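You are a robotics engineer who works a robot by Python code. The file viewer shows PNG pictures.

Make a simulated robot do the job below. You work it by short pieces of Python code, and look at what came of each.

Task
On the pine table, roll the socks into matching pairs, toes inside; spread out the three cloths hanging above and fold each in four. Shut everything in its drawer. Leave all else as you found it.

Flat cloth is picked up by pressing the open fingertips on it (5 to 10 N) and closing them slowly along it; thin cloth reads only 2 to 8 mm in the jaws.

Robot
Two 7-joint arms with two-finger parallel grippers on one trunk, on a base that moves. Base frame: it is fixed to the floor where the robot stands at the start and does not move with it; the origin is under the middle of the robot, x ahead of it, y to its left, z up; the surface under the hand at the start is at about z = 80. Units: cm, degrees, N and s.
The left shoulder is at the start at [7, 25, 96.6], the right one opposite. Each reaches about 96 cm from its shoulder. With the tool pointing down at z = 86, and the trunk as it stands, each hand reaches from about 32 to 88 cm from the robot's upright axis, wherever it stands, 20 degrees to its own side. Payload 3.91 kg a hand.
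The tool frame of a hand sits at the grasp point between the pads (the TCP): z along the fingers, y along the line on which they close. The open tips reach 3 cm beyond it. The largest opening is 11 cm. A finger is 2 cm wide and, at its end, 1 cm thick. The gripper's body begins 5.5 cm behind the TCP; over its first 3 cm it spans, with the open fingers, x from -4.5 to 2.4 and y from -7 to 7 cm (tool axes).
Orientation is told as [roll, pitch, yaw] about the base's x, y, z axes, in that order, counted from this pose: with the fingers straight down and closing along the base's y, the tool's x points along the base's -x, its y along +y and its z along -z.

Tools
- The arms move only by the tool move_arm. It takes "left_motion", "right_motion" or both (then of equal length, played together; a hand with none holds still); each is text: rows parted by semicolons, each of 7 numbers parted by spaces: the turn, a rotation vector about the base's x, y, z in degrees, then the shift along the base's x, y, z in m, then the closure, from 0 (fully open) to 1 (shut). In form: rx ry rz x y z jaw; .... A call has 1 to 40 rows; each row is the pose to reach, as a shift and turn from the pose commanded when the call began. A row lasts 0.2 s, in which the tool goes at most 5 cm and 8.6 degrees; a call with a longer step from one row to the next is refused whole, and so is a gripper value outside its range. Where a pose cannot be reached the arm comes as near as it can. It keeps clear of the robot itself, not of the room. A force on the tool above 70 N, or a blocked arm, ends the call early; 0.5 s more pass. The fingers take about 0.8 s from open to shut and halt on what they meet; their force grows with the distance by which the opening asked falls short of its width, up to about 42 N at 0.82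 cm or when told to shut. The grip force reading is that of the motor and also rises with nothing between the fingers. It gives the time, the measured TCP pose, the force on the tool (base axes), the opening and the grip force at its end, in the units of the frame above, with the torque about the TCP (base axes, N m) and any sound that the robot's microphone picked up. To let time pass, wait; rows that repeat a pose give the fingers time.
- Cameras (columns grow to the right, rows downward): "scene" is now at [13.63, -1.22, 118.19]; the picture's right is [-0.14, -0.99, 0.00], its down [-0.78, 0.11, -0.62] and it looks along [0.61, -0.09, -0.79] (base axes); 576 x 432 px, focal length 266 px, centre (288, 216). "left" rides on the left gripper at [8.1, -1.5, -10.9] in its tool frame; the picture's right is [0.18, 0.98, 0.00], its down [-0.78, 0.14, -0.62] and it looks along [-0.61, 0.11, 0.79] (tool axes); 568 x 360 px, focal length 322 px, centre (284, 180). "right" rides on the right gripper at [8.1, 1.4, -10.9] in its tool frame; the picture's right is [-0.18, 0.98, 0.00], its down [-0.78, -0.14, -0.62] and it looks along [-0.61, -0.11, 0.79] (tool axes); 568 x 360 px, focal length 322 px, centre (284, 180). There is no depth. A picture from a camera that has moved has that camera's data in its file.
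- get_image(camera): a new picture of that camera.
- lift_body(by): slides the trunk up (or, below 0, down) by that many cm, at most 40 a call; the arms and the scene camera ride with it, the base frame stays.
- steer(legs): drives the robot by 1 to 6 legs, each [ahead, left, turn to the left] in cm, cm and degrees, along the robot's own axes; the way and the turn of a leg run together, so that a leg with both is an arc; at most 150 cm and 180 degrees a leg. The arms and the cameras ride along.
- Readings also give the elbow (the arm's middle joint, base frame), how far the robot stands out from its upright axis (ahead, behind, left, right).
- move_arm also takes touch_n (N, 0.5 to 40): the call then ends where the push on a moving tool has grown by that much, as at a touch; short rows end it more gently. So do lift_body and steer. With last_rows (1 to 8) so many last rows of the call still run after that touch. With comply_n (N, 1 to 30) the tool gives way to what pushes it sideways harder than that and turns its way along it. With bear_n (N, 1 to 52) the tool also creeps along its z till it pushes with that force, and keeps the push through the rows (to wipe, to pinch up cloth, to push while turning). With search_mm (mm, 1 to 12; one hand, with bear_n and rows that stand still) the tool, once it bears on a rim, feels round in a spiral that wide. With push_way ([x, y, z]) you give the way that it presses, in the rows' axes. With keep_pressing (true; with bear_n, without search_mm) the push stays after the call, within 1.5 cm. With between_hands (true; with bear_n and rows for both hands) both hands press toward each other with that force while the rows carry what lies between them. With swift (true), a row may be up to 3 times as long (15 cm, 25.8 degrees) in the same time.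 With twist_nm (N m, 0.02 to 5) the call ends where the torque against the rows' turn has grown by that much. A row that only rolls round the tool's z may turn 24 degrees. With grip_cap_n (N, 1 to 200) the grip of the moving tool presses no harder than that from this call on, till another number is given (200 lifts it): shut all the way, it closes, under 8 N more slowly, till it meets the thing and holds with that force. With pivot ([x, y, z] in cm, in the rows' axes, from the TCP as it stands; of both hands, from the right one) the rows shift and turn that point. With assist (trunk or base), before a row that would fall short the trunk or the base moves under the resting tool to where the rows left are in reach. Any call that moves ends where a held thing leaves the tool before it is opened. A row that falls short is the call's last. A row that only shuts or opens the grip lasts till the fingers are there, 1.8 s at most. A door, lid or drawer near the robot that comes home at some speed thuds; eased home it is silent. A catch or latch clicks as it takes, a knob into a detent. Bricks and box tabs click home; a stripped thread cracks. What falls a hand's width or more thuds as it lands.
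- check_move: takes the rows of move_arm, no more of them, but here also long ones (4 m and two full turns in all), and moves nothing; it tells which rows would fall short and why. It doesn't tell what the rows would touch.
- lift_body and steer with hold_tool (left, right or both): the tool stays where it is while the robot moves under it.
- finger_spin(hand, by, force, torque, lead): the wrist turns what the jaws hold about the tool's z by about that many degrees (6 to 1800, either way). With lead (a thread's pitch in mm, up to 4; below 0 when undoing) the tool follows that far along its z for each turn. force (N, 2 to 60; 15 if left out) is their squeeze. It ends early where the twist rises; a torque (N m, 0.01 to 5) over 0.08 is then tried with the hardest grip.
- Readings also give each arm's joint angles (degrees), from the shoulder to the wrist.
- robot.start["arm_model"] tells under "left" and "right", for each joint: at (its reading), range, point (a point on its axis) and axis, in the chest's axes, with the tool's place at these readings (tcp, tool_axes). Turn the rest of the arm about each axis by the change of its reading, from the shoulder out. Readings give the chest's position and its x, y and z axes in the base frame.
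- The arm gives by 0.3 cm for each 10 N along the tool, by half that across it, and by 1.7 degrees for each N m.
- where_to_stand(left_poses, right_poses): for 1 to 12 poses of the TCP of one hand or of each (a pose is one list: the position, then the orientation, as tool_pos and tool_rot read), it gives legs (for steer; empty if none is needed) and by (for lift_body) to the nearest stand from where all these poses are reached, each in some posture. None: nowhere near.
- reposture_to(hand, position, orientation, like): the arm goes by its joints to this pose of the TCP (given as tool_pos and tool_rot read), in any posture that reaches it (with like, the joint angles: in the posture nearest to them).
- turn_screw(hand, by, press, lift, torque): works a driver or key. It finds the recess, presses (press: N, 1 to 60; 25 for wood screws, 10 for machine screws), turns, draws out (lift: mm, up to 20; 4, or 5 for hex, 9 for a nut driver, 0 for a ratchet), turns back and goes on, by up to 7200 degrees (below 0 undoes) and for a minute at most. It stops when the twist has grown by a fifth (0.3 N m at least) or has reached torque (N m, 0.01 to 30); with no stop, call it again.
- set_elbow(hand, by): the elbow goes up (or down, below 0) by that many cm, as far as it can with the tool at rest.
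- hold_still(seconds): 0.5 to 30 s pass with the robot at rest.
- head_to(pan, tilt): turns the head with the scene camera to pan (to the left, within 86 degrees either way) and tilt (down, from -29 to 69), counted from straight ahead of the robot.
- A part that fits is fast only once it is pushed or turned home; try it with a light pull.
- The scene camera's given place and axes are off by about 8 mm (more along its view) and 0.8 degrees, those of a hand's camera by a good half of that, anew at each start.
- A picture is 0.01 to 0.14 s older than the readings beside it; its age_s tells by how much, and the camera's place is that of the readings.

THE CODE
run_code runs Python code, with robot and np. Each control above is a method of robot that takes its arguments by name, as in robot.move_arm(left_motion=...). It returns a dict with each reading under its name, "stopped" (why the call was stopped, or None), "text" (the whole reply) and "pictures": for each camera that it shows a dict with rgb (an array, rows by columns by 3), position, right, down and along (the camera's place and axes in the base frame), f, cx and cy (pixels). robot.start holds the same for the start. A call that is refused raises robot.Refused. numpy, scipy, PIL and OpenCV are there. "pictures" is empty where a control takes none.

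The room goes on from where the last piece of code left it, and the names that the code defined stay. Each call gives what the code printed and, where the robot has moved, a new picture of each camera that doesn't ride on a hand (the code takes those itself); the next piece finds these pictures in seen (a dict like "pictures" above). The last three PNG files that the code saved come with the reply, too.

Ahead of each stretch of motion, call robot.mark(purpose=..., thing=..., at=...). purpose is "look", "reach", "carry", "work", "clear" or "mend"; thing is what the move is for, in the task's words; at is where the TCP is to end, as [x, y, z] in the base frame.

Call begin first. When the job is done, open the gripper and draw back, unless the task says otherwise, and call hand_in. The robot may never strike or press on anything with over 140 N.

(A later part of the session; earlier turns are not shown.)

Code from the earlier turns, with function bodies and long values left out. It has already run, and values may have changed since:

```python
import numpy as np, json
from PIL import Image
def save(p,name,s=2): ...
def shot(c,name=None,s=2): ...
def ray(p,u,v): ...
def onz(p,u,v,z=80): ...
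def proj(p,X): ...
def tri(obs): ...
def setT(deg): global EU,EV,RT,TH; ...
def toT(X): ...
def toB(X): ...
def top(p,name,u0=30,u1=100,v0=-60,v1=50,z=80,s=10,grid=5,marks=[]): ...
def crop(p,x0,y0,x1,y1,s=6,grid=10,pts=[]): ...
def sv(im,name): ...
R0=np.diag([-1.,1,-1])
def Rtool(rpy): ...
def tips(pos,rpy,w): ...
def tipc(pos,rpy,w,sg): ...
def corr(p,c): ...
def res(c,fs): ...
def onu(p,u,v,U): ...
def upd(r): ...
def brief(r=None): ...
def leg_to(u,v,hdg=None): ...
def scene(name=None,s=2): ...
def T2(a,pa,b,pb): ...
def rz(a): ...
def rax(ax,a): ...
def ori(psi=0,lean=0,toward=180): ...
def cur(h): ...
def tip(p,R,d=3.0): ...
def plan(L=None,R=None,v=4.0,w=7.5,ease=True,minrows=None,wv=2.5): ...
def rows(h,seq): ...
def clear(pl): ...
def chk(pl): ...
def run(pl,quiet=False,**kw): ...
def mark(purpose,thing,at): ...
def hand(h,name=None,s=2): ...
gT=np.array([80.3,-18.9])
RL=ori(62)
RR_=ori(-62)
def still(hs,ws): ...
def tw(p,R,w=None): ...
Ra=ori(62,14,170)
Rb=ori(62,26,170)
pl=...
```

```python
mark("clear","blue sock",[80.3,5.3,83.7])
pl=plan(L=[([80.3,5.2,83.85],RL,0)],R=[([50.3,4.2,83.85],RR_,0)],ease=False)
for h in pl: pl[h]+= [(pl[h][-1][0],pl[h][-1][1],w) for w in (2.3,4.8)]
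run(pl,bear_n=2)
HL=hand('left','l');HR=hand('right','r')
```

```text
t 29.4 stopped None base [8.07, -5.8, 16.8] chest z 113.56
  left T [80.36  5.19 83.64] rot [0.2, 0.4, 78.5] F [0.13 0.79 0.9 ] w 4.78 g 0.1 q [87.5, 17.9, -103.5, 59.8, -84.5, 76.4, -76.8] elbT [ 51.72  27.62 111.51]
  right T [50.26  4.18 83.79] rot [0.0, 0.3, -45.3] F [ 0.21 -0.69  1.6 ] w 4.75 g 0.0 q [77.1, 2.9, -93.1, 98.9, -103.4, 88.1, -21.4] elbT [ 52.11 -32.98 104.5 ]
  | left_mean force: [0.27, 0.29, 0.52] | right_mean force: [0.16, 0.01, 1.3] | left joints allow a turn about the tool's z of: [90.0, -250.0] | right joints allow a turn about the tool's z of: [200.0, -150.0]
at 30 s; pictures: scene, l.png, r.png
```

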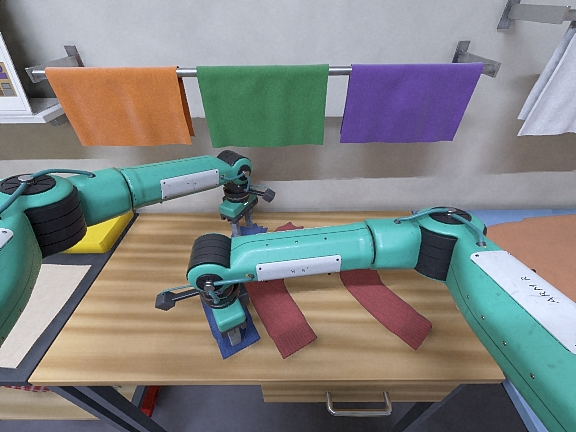

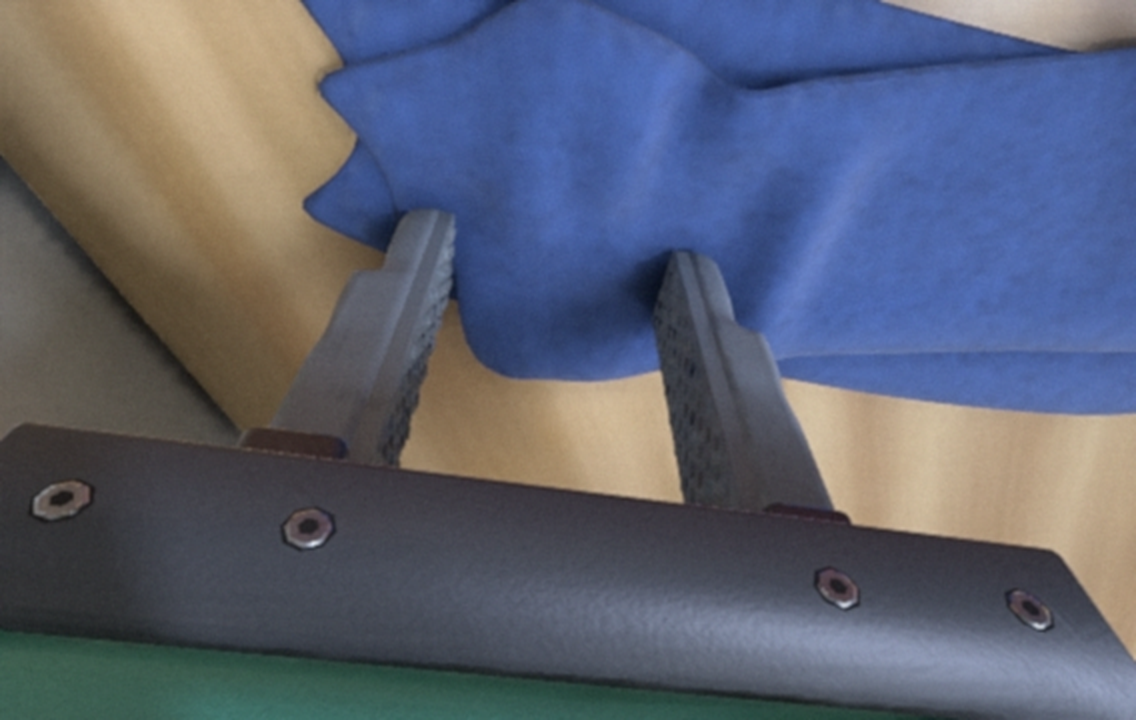

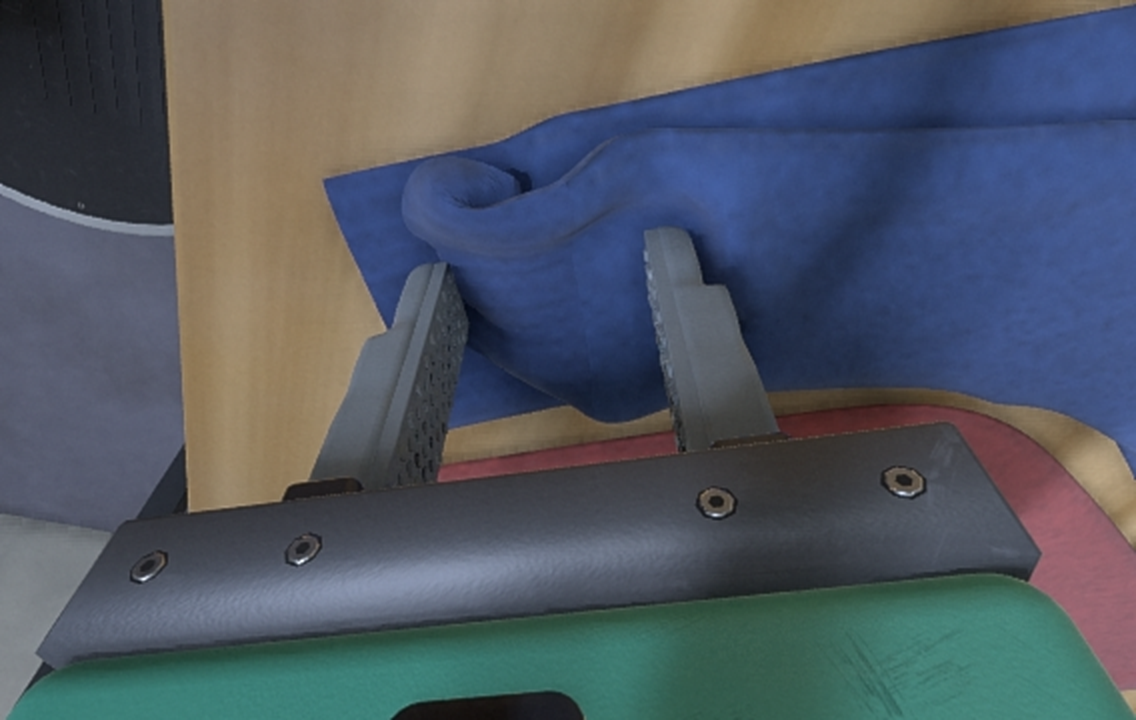

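```python
mark("clear","blue sock",[58,-32,92])
pl=plan(L=[([80.3,5.2,84.8],RL,4.8),([80.3,5.0,85.3],ori(62,4,150),4.8),([80.3,4.8,85.5],ori(62,6,150),5)],R=[([50.3,3.8,88],RR_,4.8),([52,-8,92],ori(-70),4.8),([58,-32,92],ori(-90),4.5)])
print(clear(pl));run(pl)
HL=hand('left','l');S=scene('s');top(S,'t',40,92,-20,30,s=18);
```

```text
{'left': {'wall': np.float64(1.9), 'table': np.float64(9.8), 'rail': np.float64(0.4), 'n': 12}, 'right': {'wall': np.float64(25.5), 'table': np.float64(11.7), 'rail': np.float64(13.3), 'n': 12}}
t 33.2 stopped None base [8.07, -5.8, 16.8] chest z 113.57
  left T [80.29  4.91 85.52] rot [-5.9, 0.1, 78.8] F [ 0.37  0.2  -0.1 ] w 5.1 g 0.0 q [89.1, 21.5, -102.8, 66.6, -87.3, 71.8, -72.7] elbT [ 51.07  29.99 112.49]
  right T [ 58.13 -31.98  92.01] rot [0.1, 0.0, -73.3] F [ 0.4  0.3 -0.1] w 4.45 g 0.1 q [81.1, 53.0, -82.7, 115.4, -95.1, 92.3, -28.0] elbT [ 38.45 -63.63 109.88]
  | left joints allow a turn about the tool's z of: [90.0, -240.0] | right joints allow a turn about the tool's z of: [200.0, -140.0]
at 33 s; pictures: scene, l.png, s.png, t.png
```

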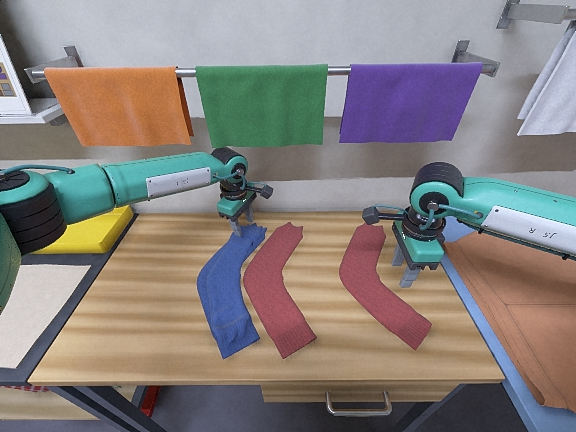

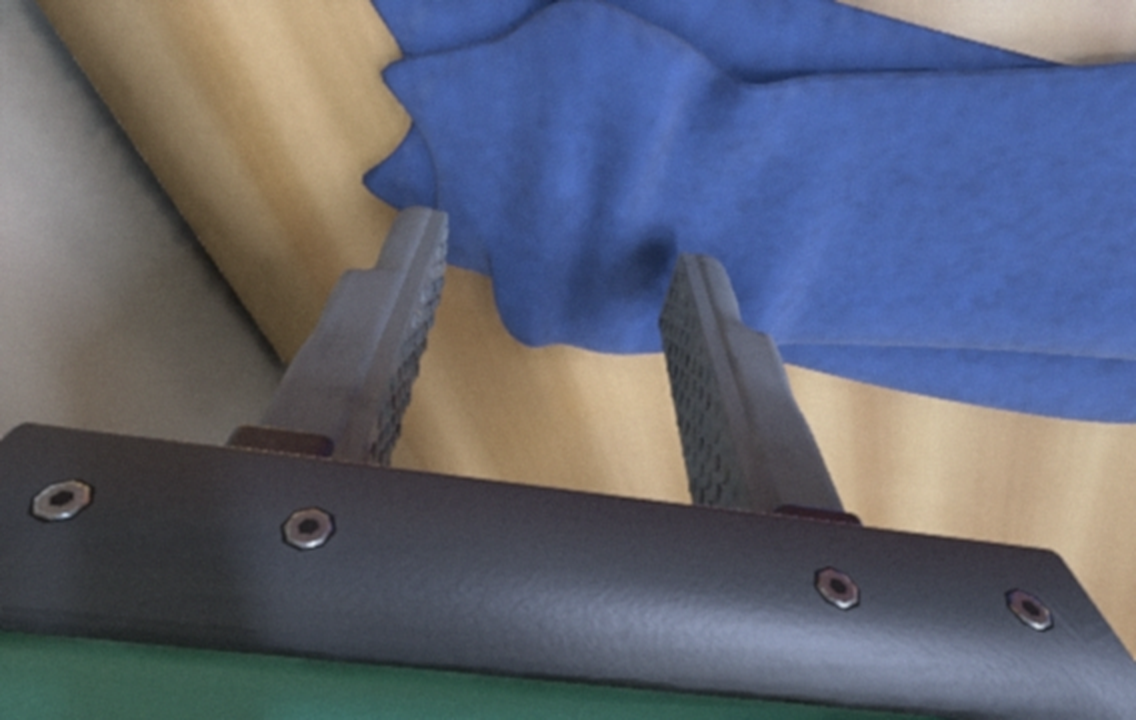

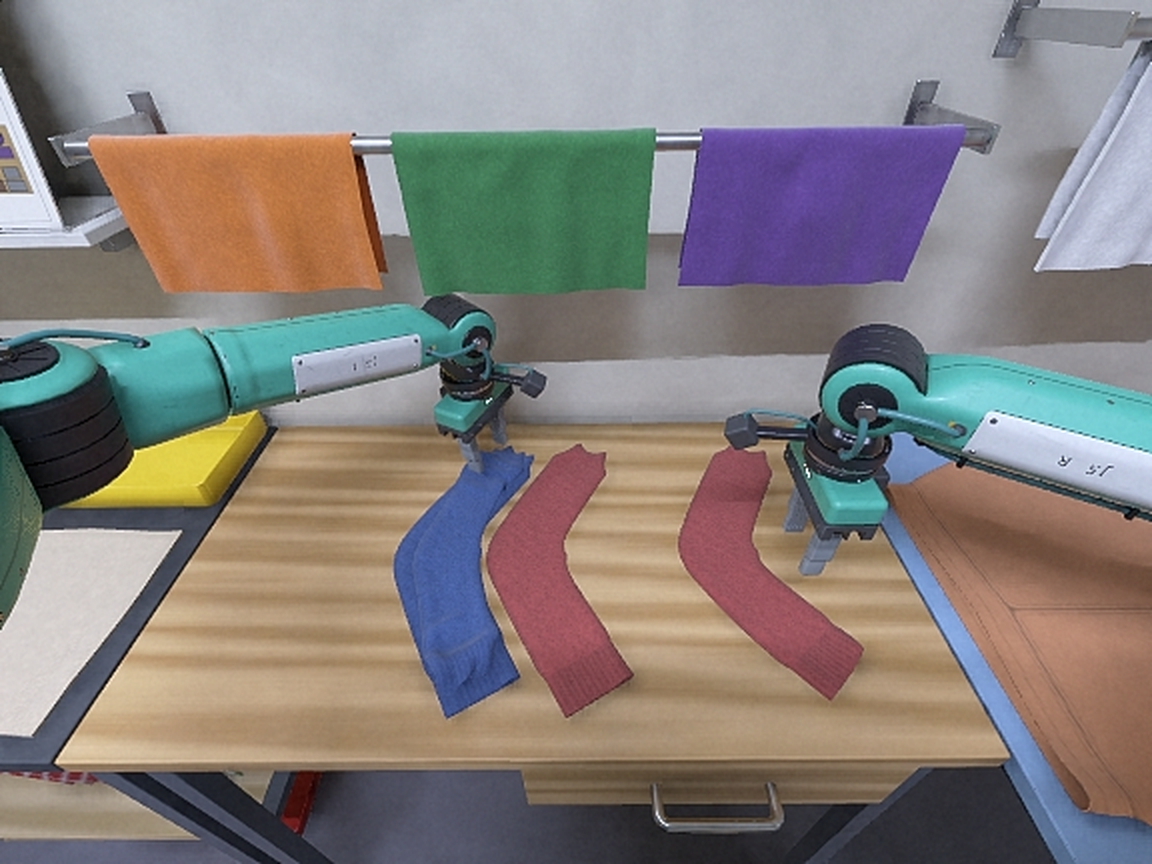

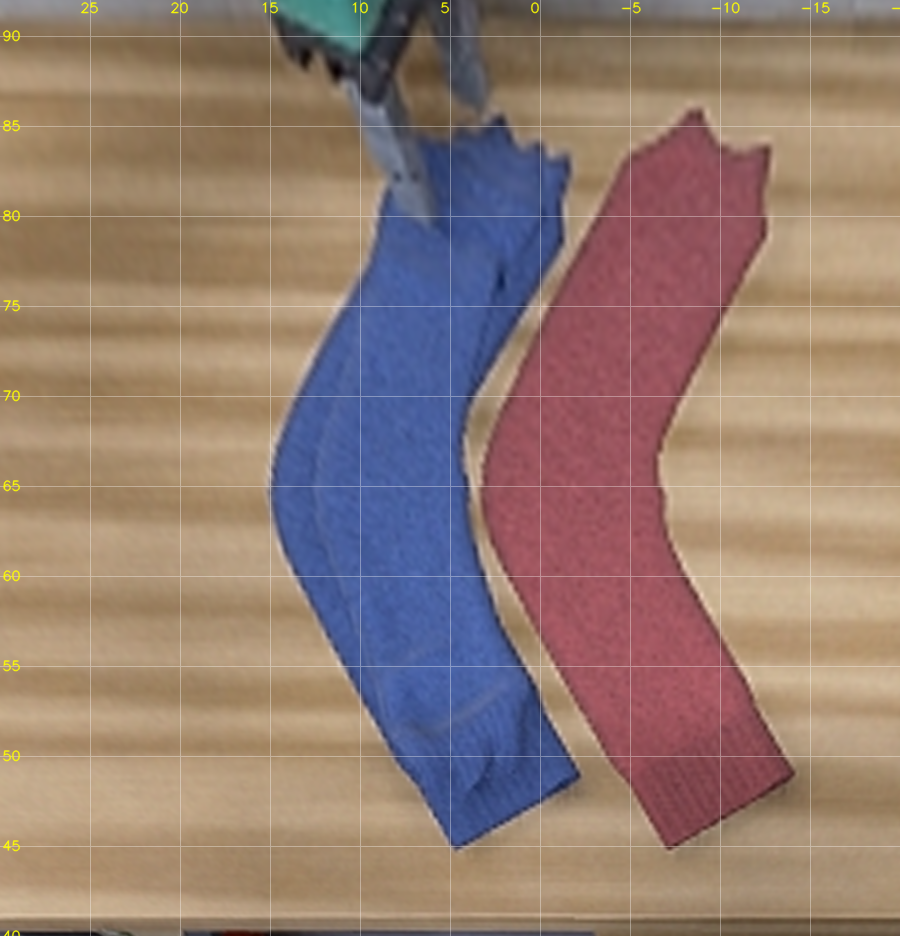

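```python
def fp(xy,z,az,beta,w,ref=0,psi=None):
    """pose from a fingertip point. az: azimuth of the rolling direction (toward the cuff); beta: wrist lean that way; ref: +1 inner tip edge of the leading finger, -1 of the trailing one, 0 middle"""
    psi=PSI(az) if psi is None else psi
    R=ori(psi,beta,az);e=np.array([np.cos(np.radians(az)),np.sin(np.radians(az)),0])
    y=R[:,1]*np.sign((rz(psi)@R0)[:,1]@e)
    return (np.array([xy[0],xy[1],z])-3*R[:,2]-ref*max(w,0.6)/2*y,R,w)
PSI=lambda az: az-90
def ev(az): return np.array([np.cos(np.radians(az)),np.sin(np.radians(az))])
az=155;e=ev(az);c=np.array([81.6,3.4]);w0=4.6;nf=c+e*w0/2
mark("reach","toes of the blue socks",[*c,83.5])
pl=plan(L=[fp(c,81.8,az,1,w0),fp(c,80.9,az,0,w0)],v=2);print(clear(pl));run(pl,quiet=True)
run(still(['left'],[w0]*3),bear_n=7)
z=cur('left')[0][2]-3
seq=[fp(nf,z,az,0,w,1) for w in (4.1,3.6,3.1,2.6,2.1,1.6,1.1,0.6,0,0)]
run({'left':seq},bear_n=7)
HL=hand('left','l');S=scene();top(S,'t',40,92,-20,30,s=18);
```

```text
{'left': {'wall': np.float64(0.7), 'table': np.float64(9.4), 'rail': np.float64(0.5), 'n': 3}}
t 35.3 stopped None base [8.07, -5.8, 16.8] chest z 113.57
  left T [81.55  3.31 83.47] rot [-0.2, 0.0, 81.8] F [-1.24  0.06  8.1 ] w 4.5 g 0.6 q [86.8, 14.3, -103.0, 54.7, -84.7, 76.6, -74.8] elbT [ 52.23  25.14 110.9 ]
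  right T [ 58.05 -31.98  91.93] rot [0.1, 0.0, -73.3] F [ 0.31  0.33 -0.4 ] w 4.45 g 0.1 q [81.0, 53.0, -82.8, 115.4, -95.2, 92.2, -28.0] elbT [ 38.45 -63.63 109.8 ]
  | left_mean force: [-0.5, -0.19, 3.42] | right_mean force: [0.28, 0.13, -0.43] | left joints allow a turn about the tool's z of: [90.0, -250.0]
t 40.3 stopped None base [8.07, -5.8, 16.8] chest z 113.56
  left T [79.8   4.2  83.47] rot [0.1, -0.2, 81.6] F [0.72 0.31 6.3 ] w 0.5 g 41.9 q [87.4, 17.5, -103.4, 60.8, -85.4, 76.3, -72.0] elbT [ 51.72  27.29 111.31]
  right T [ 58.06 -31.96  91.94] rot [0.1, 0.0, -73.3] F [0.03 0.1  0.1 ] w 4.45 g 0.0 q [81.0, 53.0, -82.8, 115.4, -95.2, 92.2, -28.0] elbT [ 38.54 -63.65 109.8 ]
  | left_mean force: [1.19, 0.51, 7.51] | right_mean force: [0.33, 0.08, 0.16] | left joints allow a turn about the tool's z of: [100.0, -240.0]
at 40 s; pictures: scene, l.png, t.png
```

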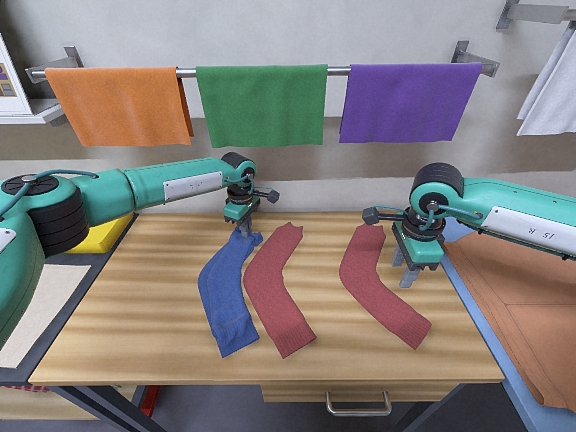

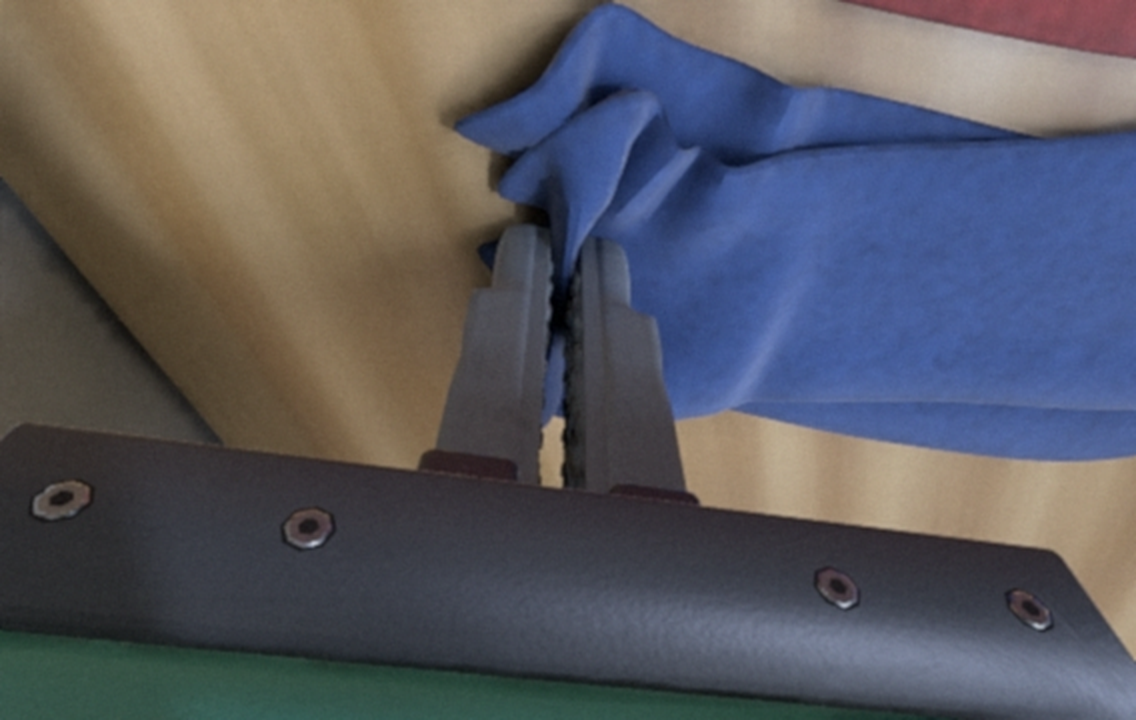

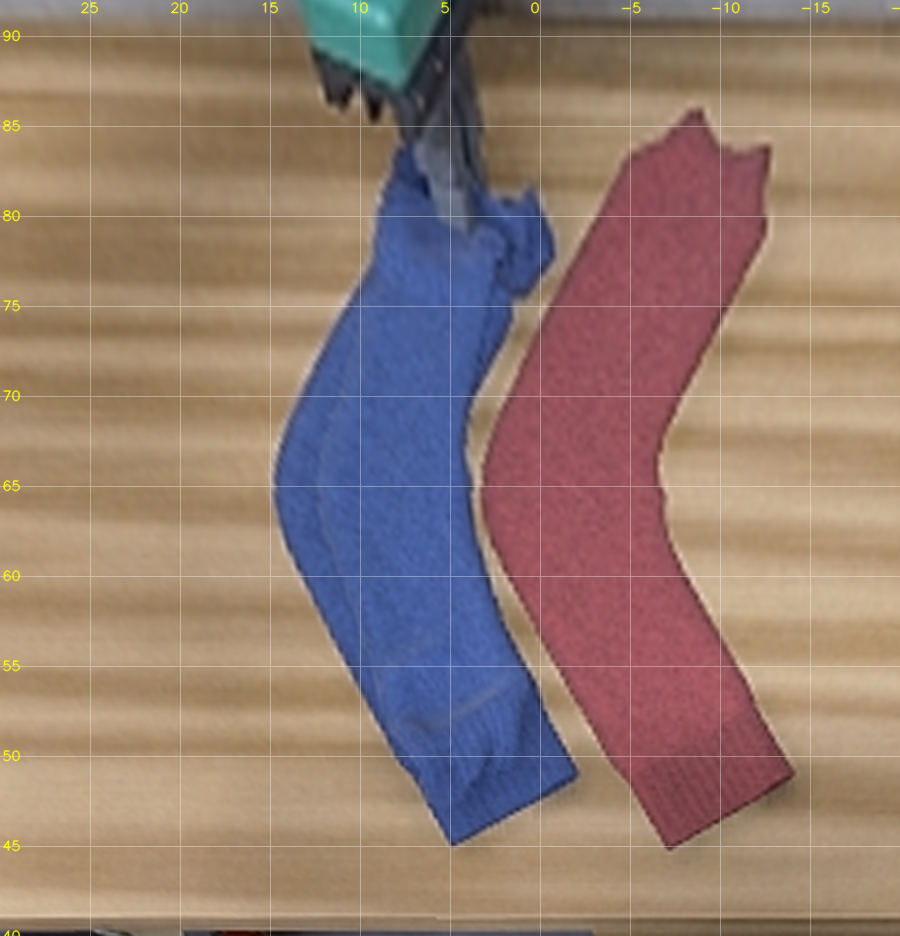

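```python
az=156;e=ev(az);o=cur('left')[0][:2]
mark("work","roll the blue socks",[*(o+e*6),84])
pl=plan(L=[fp(o+e*s,z,az,b,0) for s,z,b in [(0.3,82.2,10),(1.6,83.3,28),(3.2,83.0,44),(4.2,82.2,52)]],v=2,w=6.5);print(clear(pl));run(pl)
HL=hand('left','l');S=scene('s');
```

```text
{'left': {'wall': np.float64(2.9), 'table': np.float64(1.9), 'rail': np.float64(1.0), 'n': 10}}
t 42.7 stopped None base [8.07, -5.8, 16.8] chest z 113.56
  left T [73.77  6.96 83.8 ] rot [-52.0, -0.2, 82.5] F [ 1.01  1.26 -0.4 ] w 0.45 g 41.6 q [76.3, 44.8, -99.5, 105.1, -154.4, 40.9, -22.2] elbT [ 41.98  43.9  106.19]
  right T [ 58.1  -31.91  91.94] rot [0.1, 0.0, -73.3] F [ 0.07 -0.12  0.  ] w 4.45 g 0.1 q [81.0, 53.0, -82.8, 115.4, -95.1, 92.3, -28.1] elbT [ 38.54 -63.65 109.8 ]
  | left joints allow a turn about the tool's z of: [180.0, -280.0]
at 43 s; pictures: scene, l.png, s.png
```

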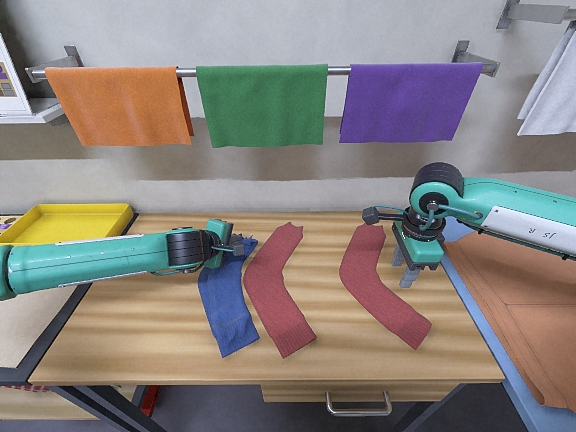

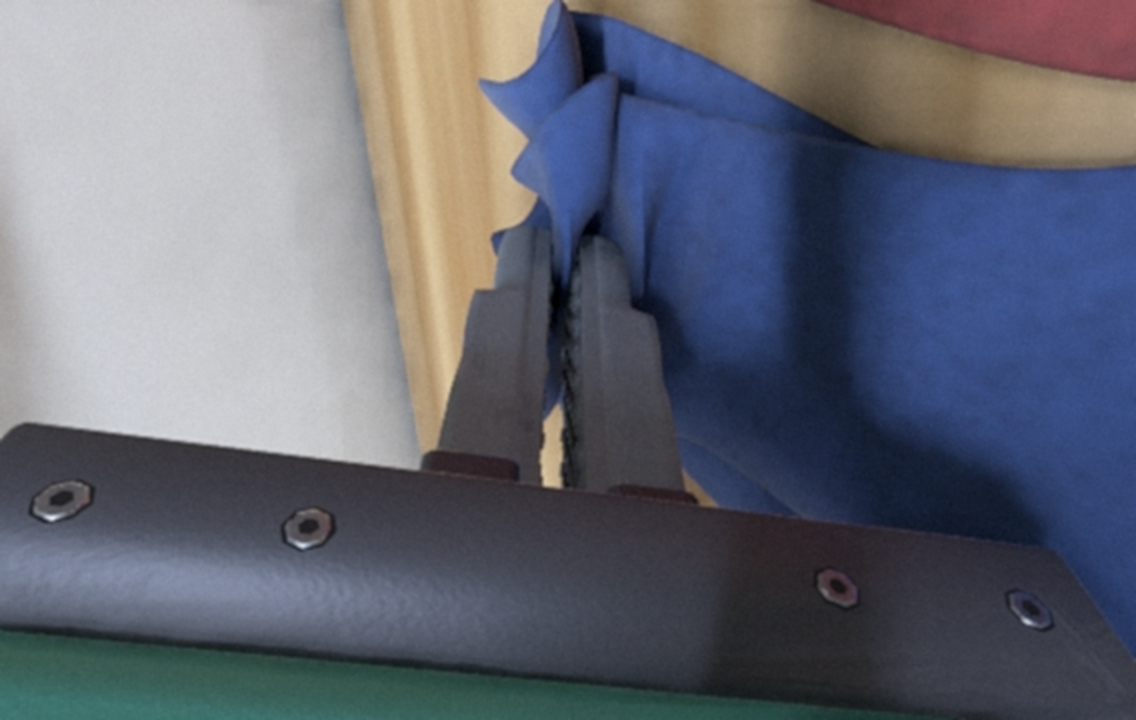

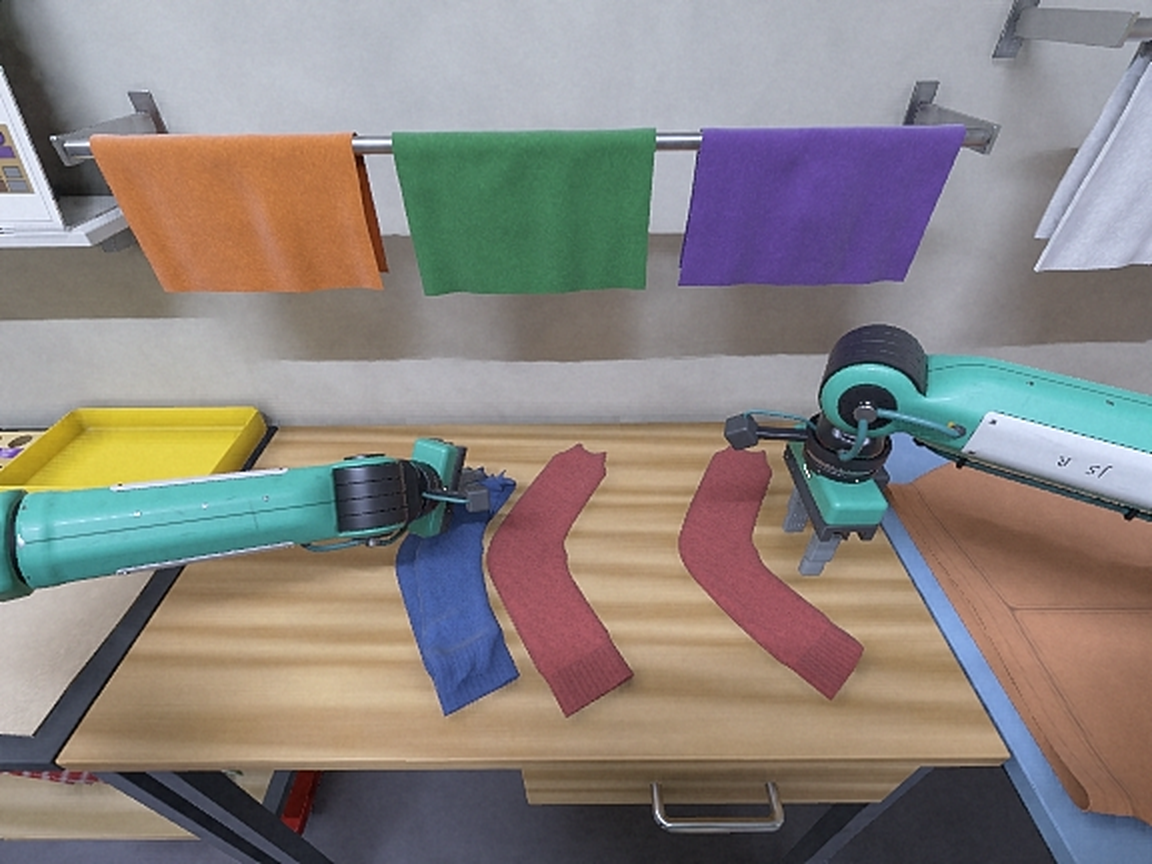

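```python
pl=plan(L=[fp(o+e*5.6,81.9,az,52,0,1),fp(o+e*5.8,81.9,az,52,3.2,1)],v=2,w=6.5,wv=1.6,ease=False);run(pl,quiet=True)
HL=hand('left','l0')
mark("clear","blue socks",[*(o+e*8),88])
pl=plan(L=[fp(o+e*9.0,83.2,az,48,3.2,1),fp(o+e*9.8,85.8,az,32,4.0,1),fp(o+e*9.0,86.0,az,15,5,1)],v=2.5,w=7);print(clear(pl));run(pl)
HL=hand('left','l');S=scene('s');
```

```text
{'left': {'wall': np.float64(10.7), 'table': np.float64(3.5), 'rail': np.float64(3.0), 'n': 8}}
t 46.6 stopped None base [8.07, -5.8, 16.8] chest z 113.44
  left T [72.99  7.17 89.5 ] rot [-15.0, -0.1, 83.0] F [ 0.24  0.45 -0.6 ] w 4.85 g 0.0 q [94.9, 35.1, -104.9, 93.4, -96.0, 65.3, -53.3] elbT [ 46.84  38.55 115.9 ]
  right T [ 58.08 -31.91  91.96] rot [0.1, 0.0, -73.3] F [0.34 0.11 0.  ] w 4.45 g 0.0 q [81.1, 53.0, -82.7, 115.5, -95.1, 92.3, -28.0] elbT [ 38.54 -63.66 109.79]
  | left joints allow a turn about the tool's z of: [110.0, -230.0]
at 47 s; pictures: scene, l0.png, l.png, s.png
```

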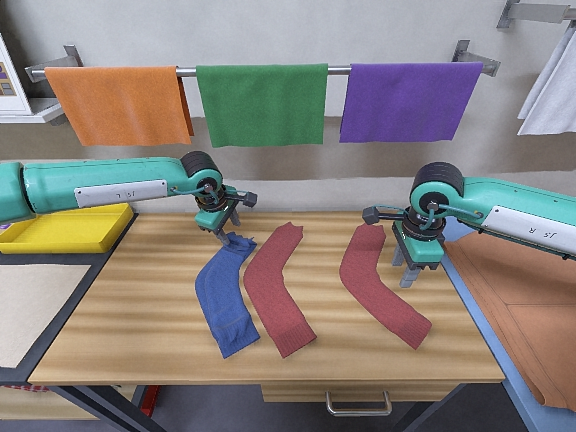

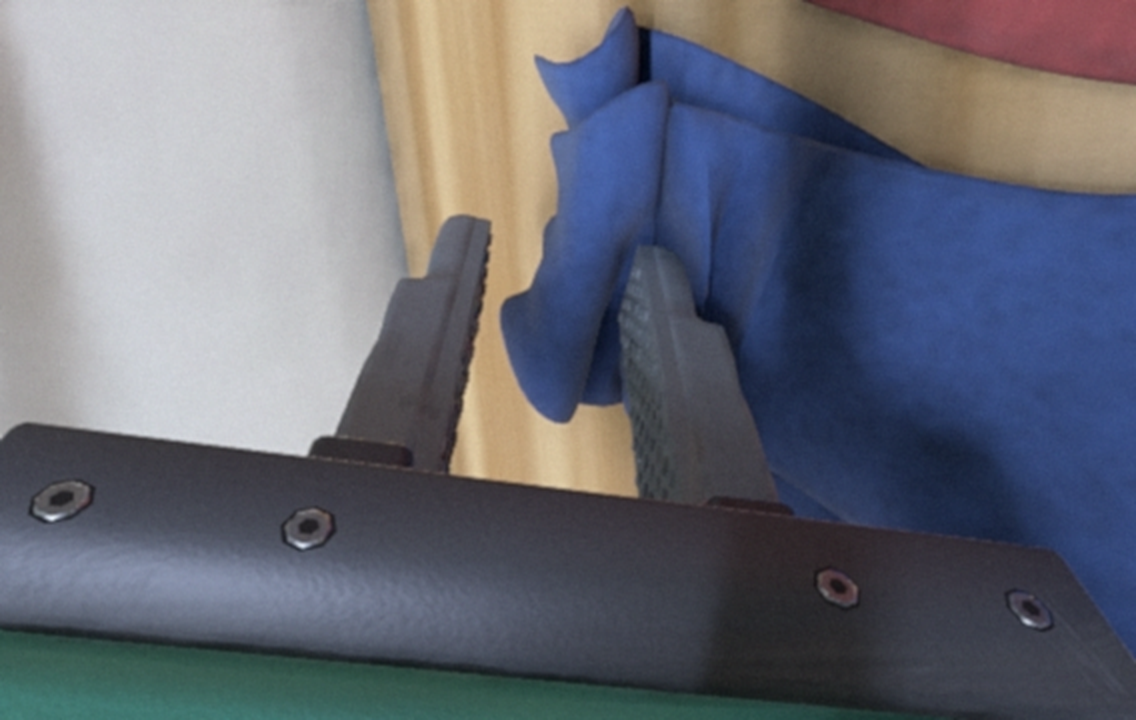

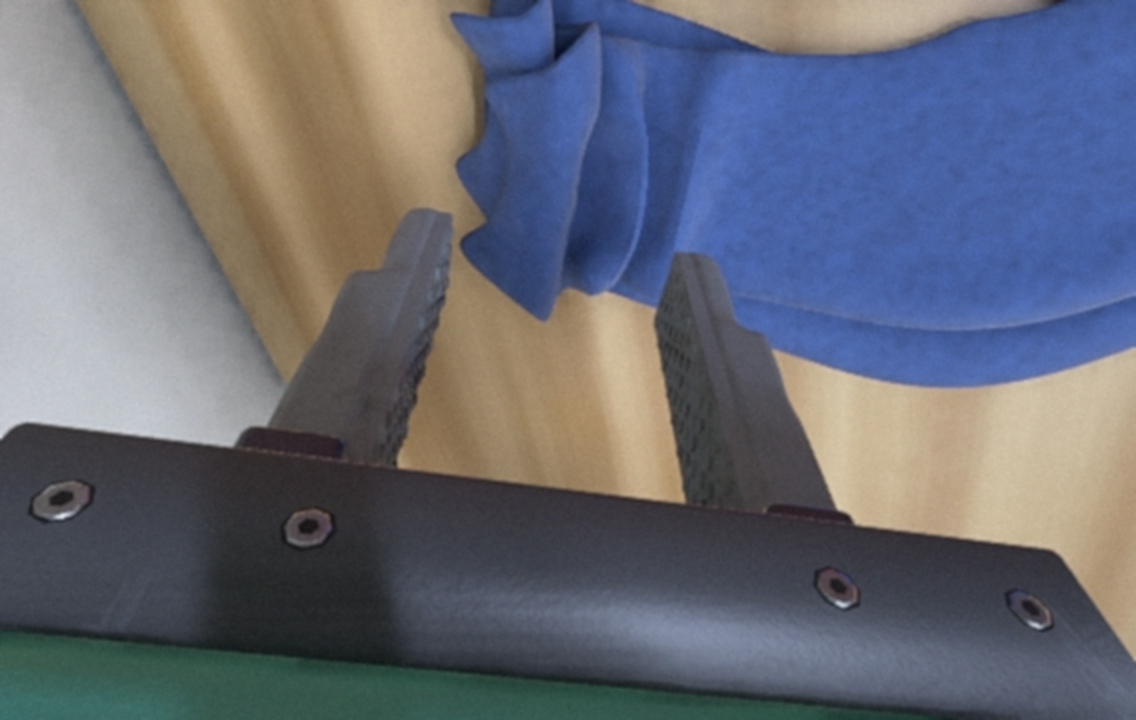

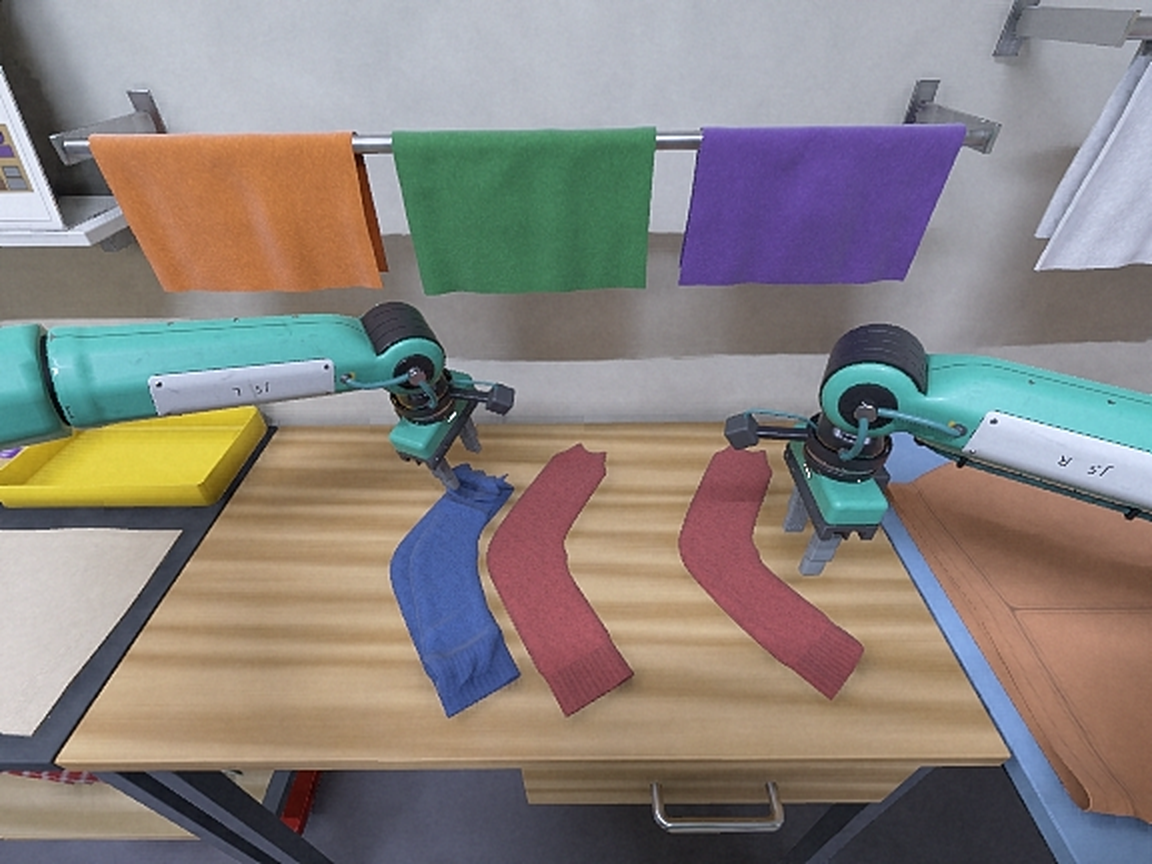

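```python
a=top(HL,None,62,88,-6,20,z=81,s=20);b=top(S,None,62,88,-6,20,z=81,s=20)
def top2(ps,name,u0,u1,v0,v1,z=81,s=20,marks=[],grid=2):
    ims=[]
    for p in ps:
        top(p,'_tmp',u0,u1,v0,v1,z=z,s=s,grid=grid,marks=marks);ims.append(np.array(Image.open('_tmp.png')))
    import os;os.remove('_tmp.png')
    sv(np.hstack(ims),name)
top2([HL,S],'t',62,88,-6,20,z=81,s=24)
sv(crop(S,205,215,275,285,12),'a')
```

```text
at 47 s; pictures: t.png, a.png
```

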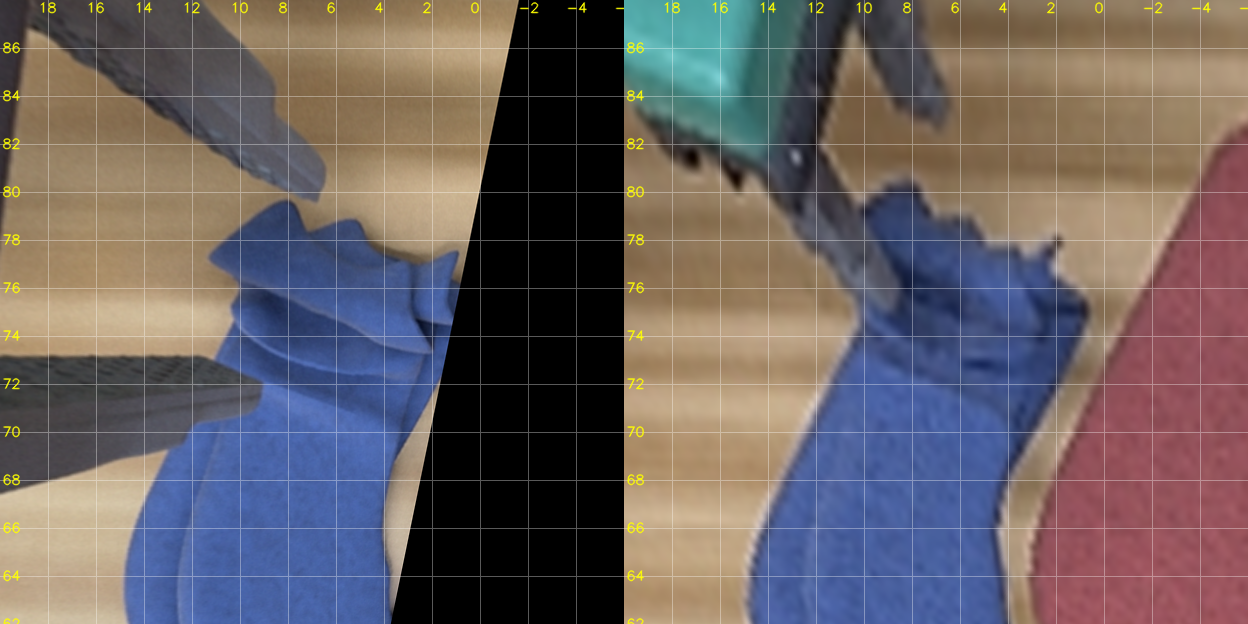

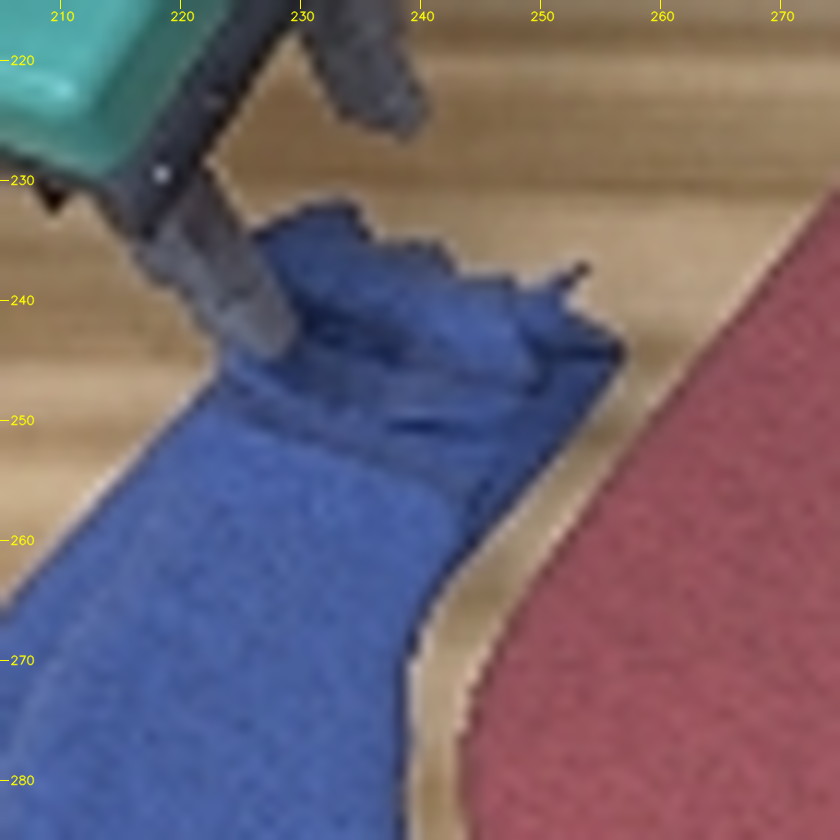

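```python
az=159;e=ev(az);far=np.array([79.0,4.1]);w0=5.6
mark("reach","core of the blue roll",[76.5,5,83.6])
pl=plan(L=[fp(far+e*0.8,85.2,az,-2,w0,-1),fp(far,82.6,az,-10,w0,-1),fp(far,80.55,az,-10,w0,-1)],v=2.5);print(clear(pl));run(pl)
HL=hand('left','l0')
pl=plan(L=[fp(far+e*3.0,80.55,az,-12,2.0,-1)],v=1,wv=0.7,ease=False);run(pl)
HL=hand('left','l')
```

```text
{'left': {'wall': np.float64(4.2), 'table': np.float64(8.2), 'rail': np.float64(-2.5), 'n': 6}}
t 48.2 stopped None base [8.07, -5.8, 16.8] chest z 113.45
  left T [76.95  4.92 83.96] rot [10.0, -0.2, 85.6] F [-0.16  0.15  0.3 ] w 5.65 g 0.0 q [88.6, 16.6, -105.4, 60.3, -79.8, 84.8, -68.8] elbT [ 51.99  26.8  112.  ]
  right T [ 58.09 -31.95  91.94] rot [0.1, 0.0, -73.3] F [ 0.31  0.33 -0.1 ] w 4.45 g 0.2 q [81.1, 53.0, -82.7, 115.6, -95.1, 92.3, -28.0] elbT [ 38.44 -63.64 109.81]
  | left joints allow a turn about the tool's z of: [100.0, -240.0]
t 50.6 stopped None base [8.07, -5.8, 16.8] chest z 113.45
  left T [75.89  5.29 83.72] rot [11.9, 0.3, 85.6] F [0.09 0.29 0.3 ] w 1.95 g 0.0 q [88.4, 17.5, -105.4, 61.7, -79.0, 86.0, -68.3] elbT [ 51.81  27.25 111.8 ]
  right T [ 58.1  -31.95  91.93] rot [0.1, 0.0, -73.3] F [0.5  0.27 0.  ] w 4.45 g 0.0 q [81.1, 53.0, -82.7, 115.5, -95.1, 92.3, -28.0] elbT [ 38.44 -63.64 109.81]
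  | left joints allow a turn about the tool's z of: [100.0, -250.0]
at 51 s; pictures: scene, l0.png, l.png
```

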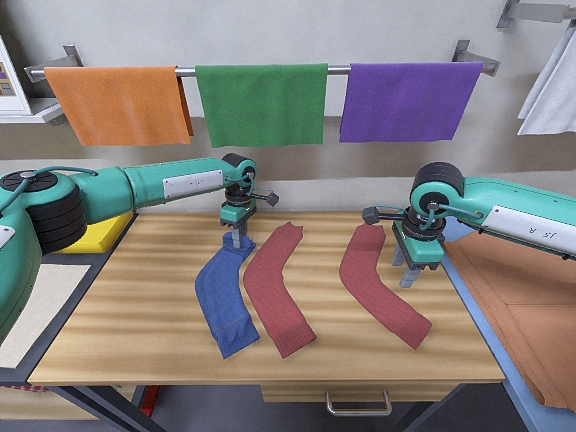

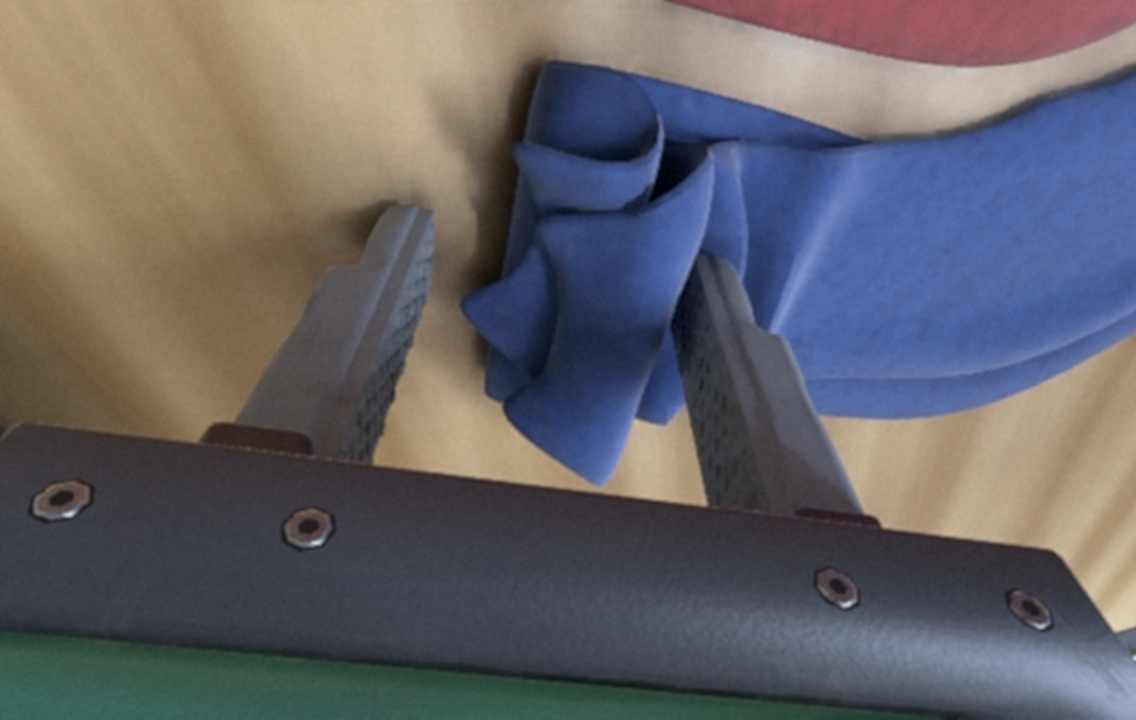

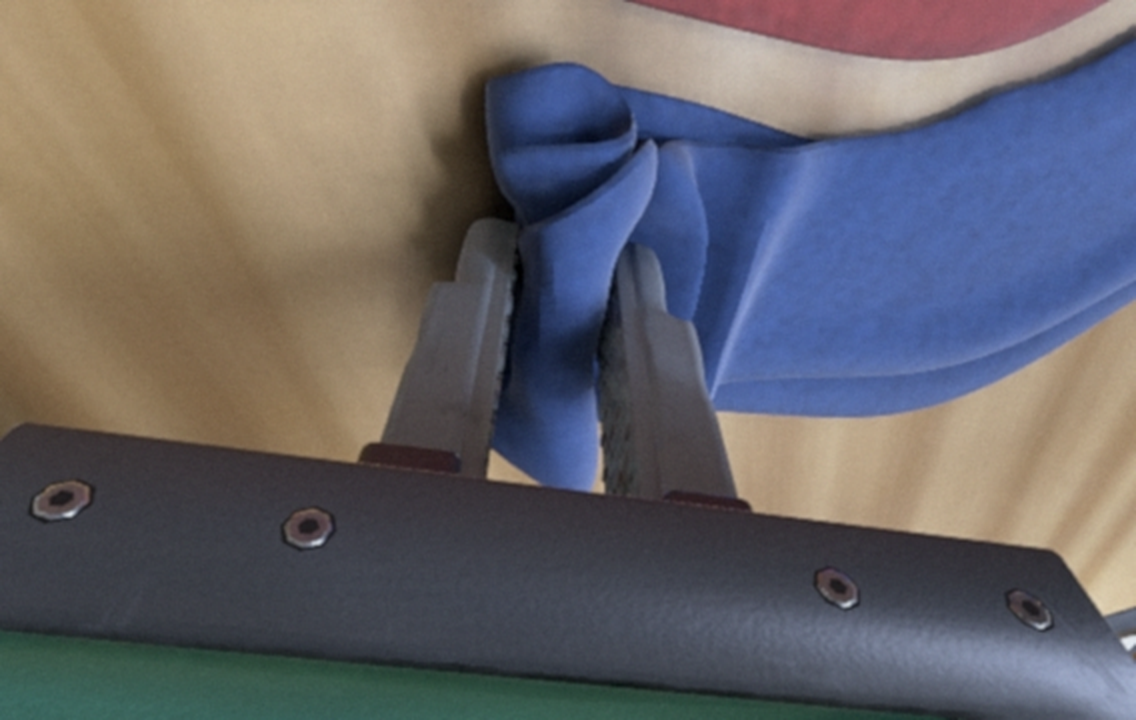

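```python
def ft(h):
    p,R=cur(h);return p+3*R[:,2]
o=ft('left')[:2];print(ft('left'))
mark("work","roll the blue socks",[*(o+e*5),83.8])
pl=plan(L=[fp(o+e*s,z,az,b,w) for s,z,b,w in [(0.2,80.75,-12,1.2),(0.2,81.8,0,1.2),(0.8,82.5,22,1.2),(1.8,82.3,42,1.2),(2.6,81.9,54,1.2)]],v=2,w=7,minrows=[2,1,1,1,1]);print(clear(pl));run(pl)
HL=hand('left','l')
```

```text
[75.31  5.5  80.78]
{'left': {'wall': np.float64(5.0), 'table': np.float64(1.2), 'rail': np.float64(1.2), 'n': 13}}
t 53.5 stopped None base [8.07, -5.8, 16.8] chest z 113.57
  left T [70.6   7.32 83.65] rot [-54.1, -0.2, 85.8] F [1.06 1.46 1.1 ] w 1.05 g 0.1 q [77.2, 46.4, -103.4, 111.2, -164.2, 45.9, -10.6] elbT [ 41.29  44.71 106.7 ]
  right T [ 58.09 -31.92  91.95] rot [0.1, 0.0, -73.3] F [ 0.41 -0.02  0.  ] w 4.45 g 0.0 q [81.0, 52.9, -82.8, 115.4, -95.2, 92.2, -28.1] elbT [ 38.56 -63.58 109.78]
  | left joints allow a turn about the tool's z of: [160.0, -260.0]
at 54 s; pictures: scene, l.png
```

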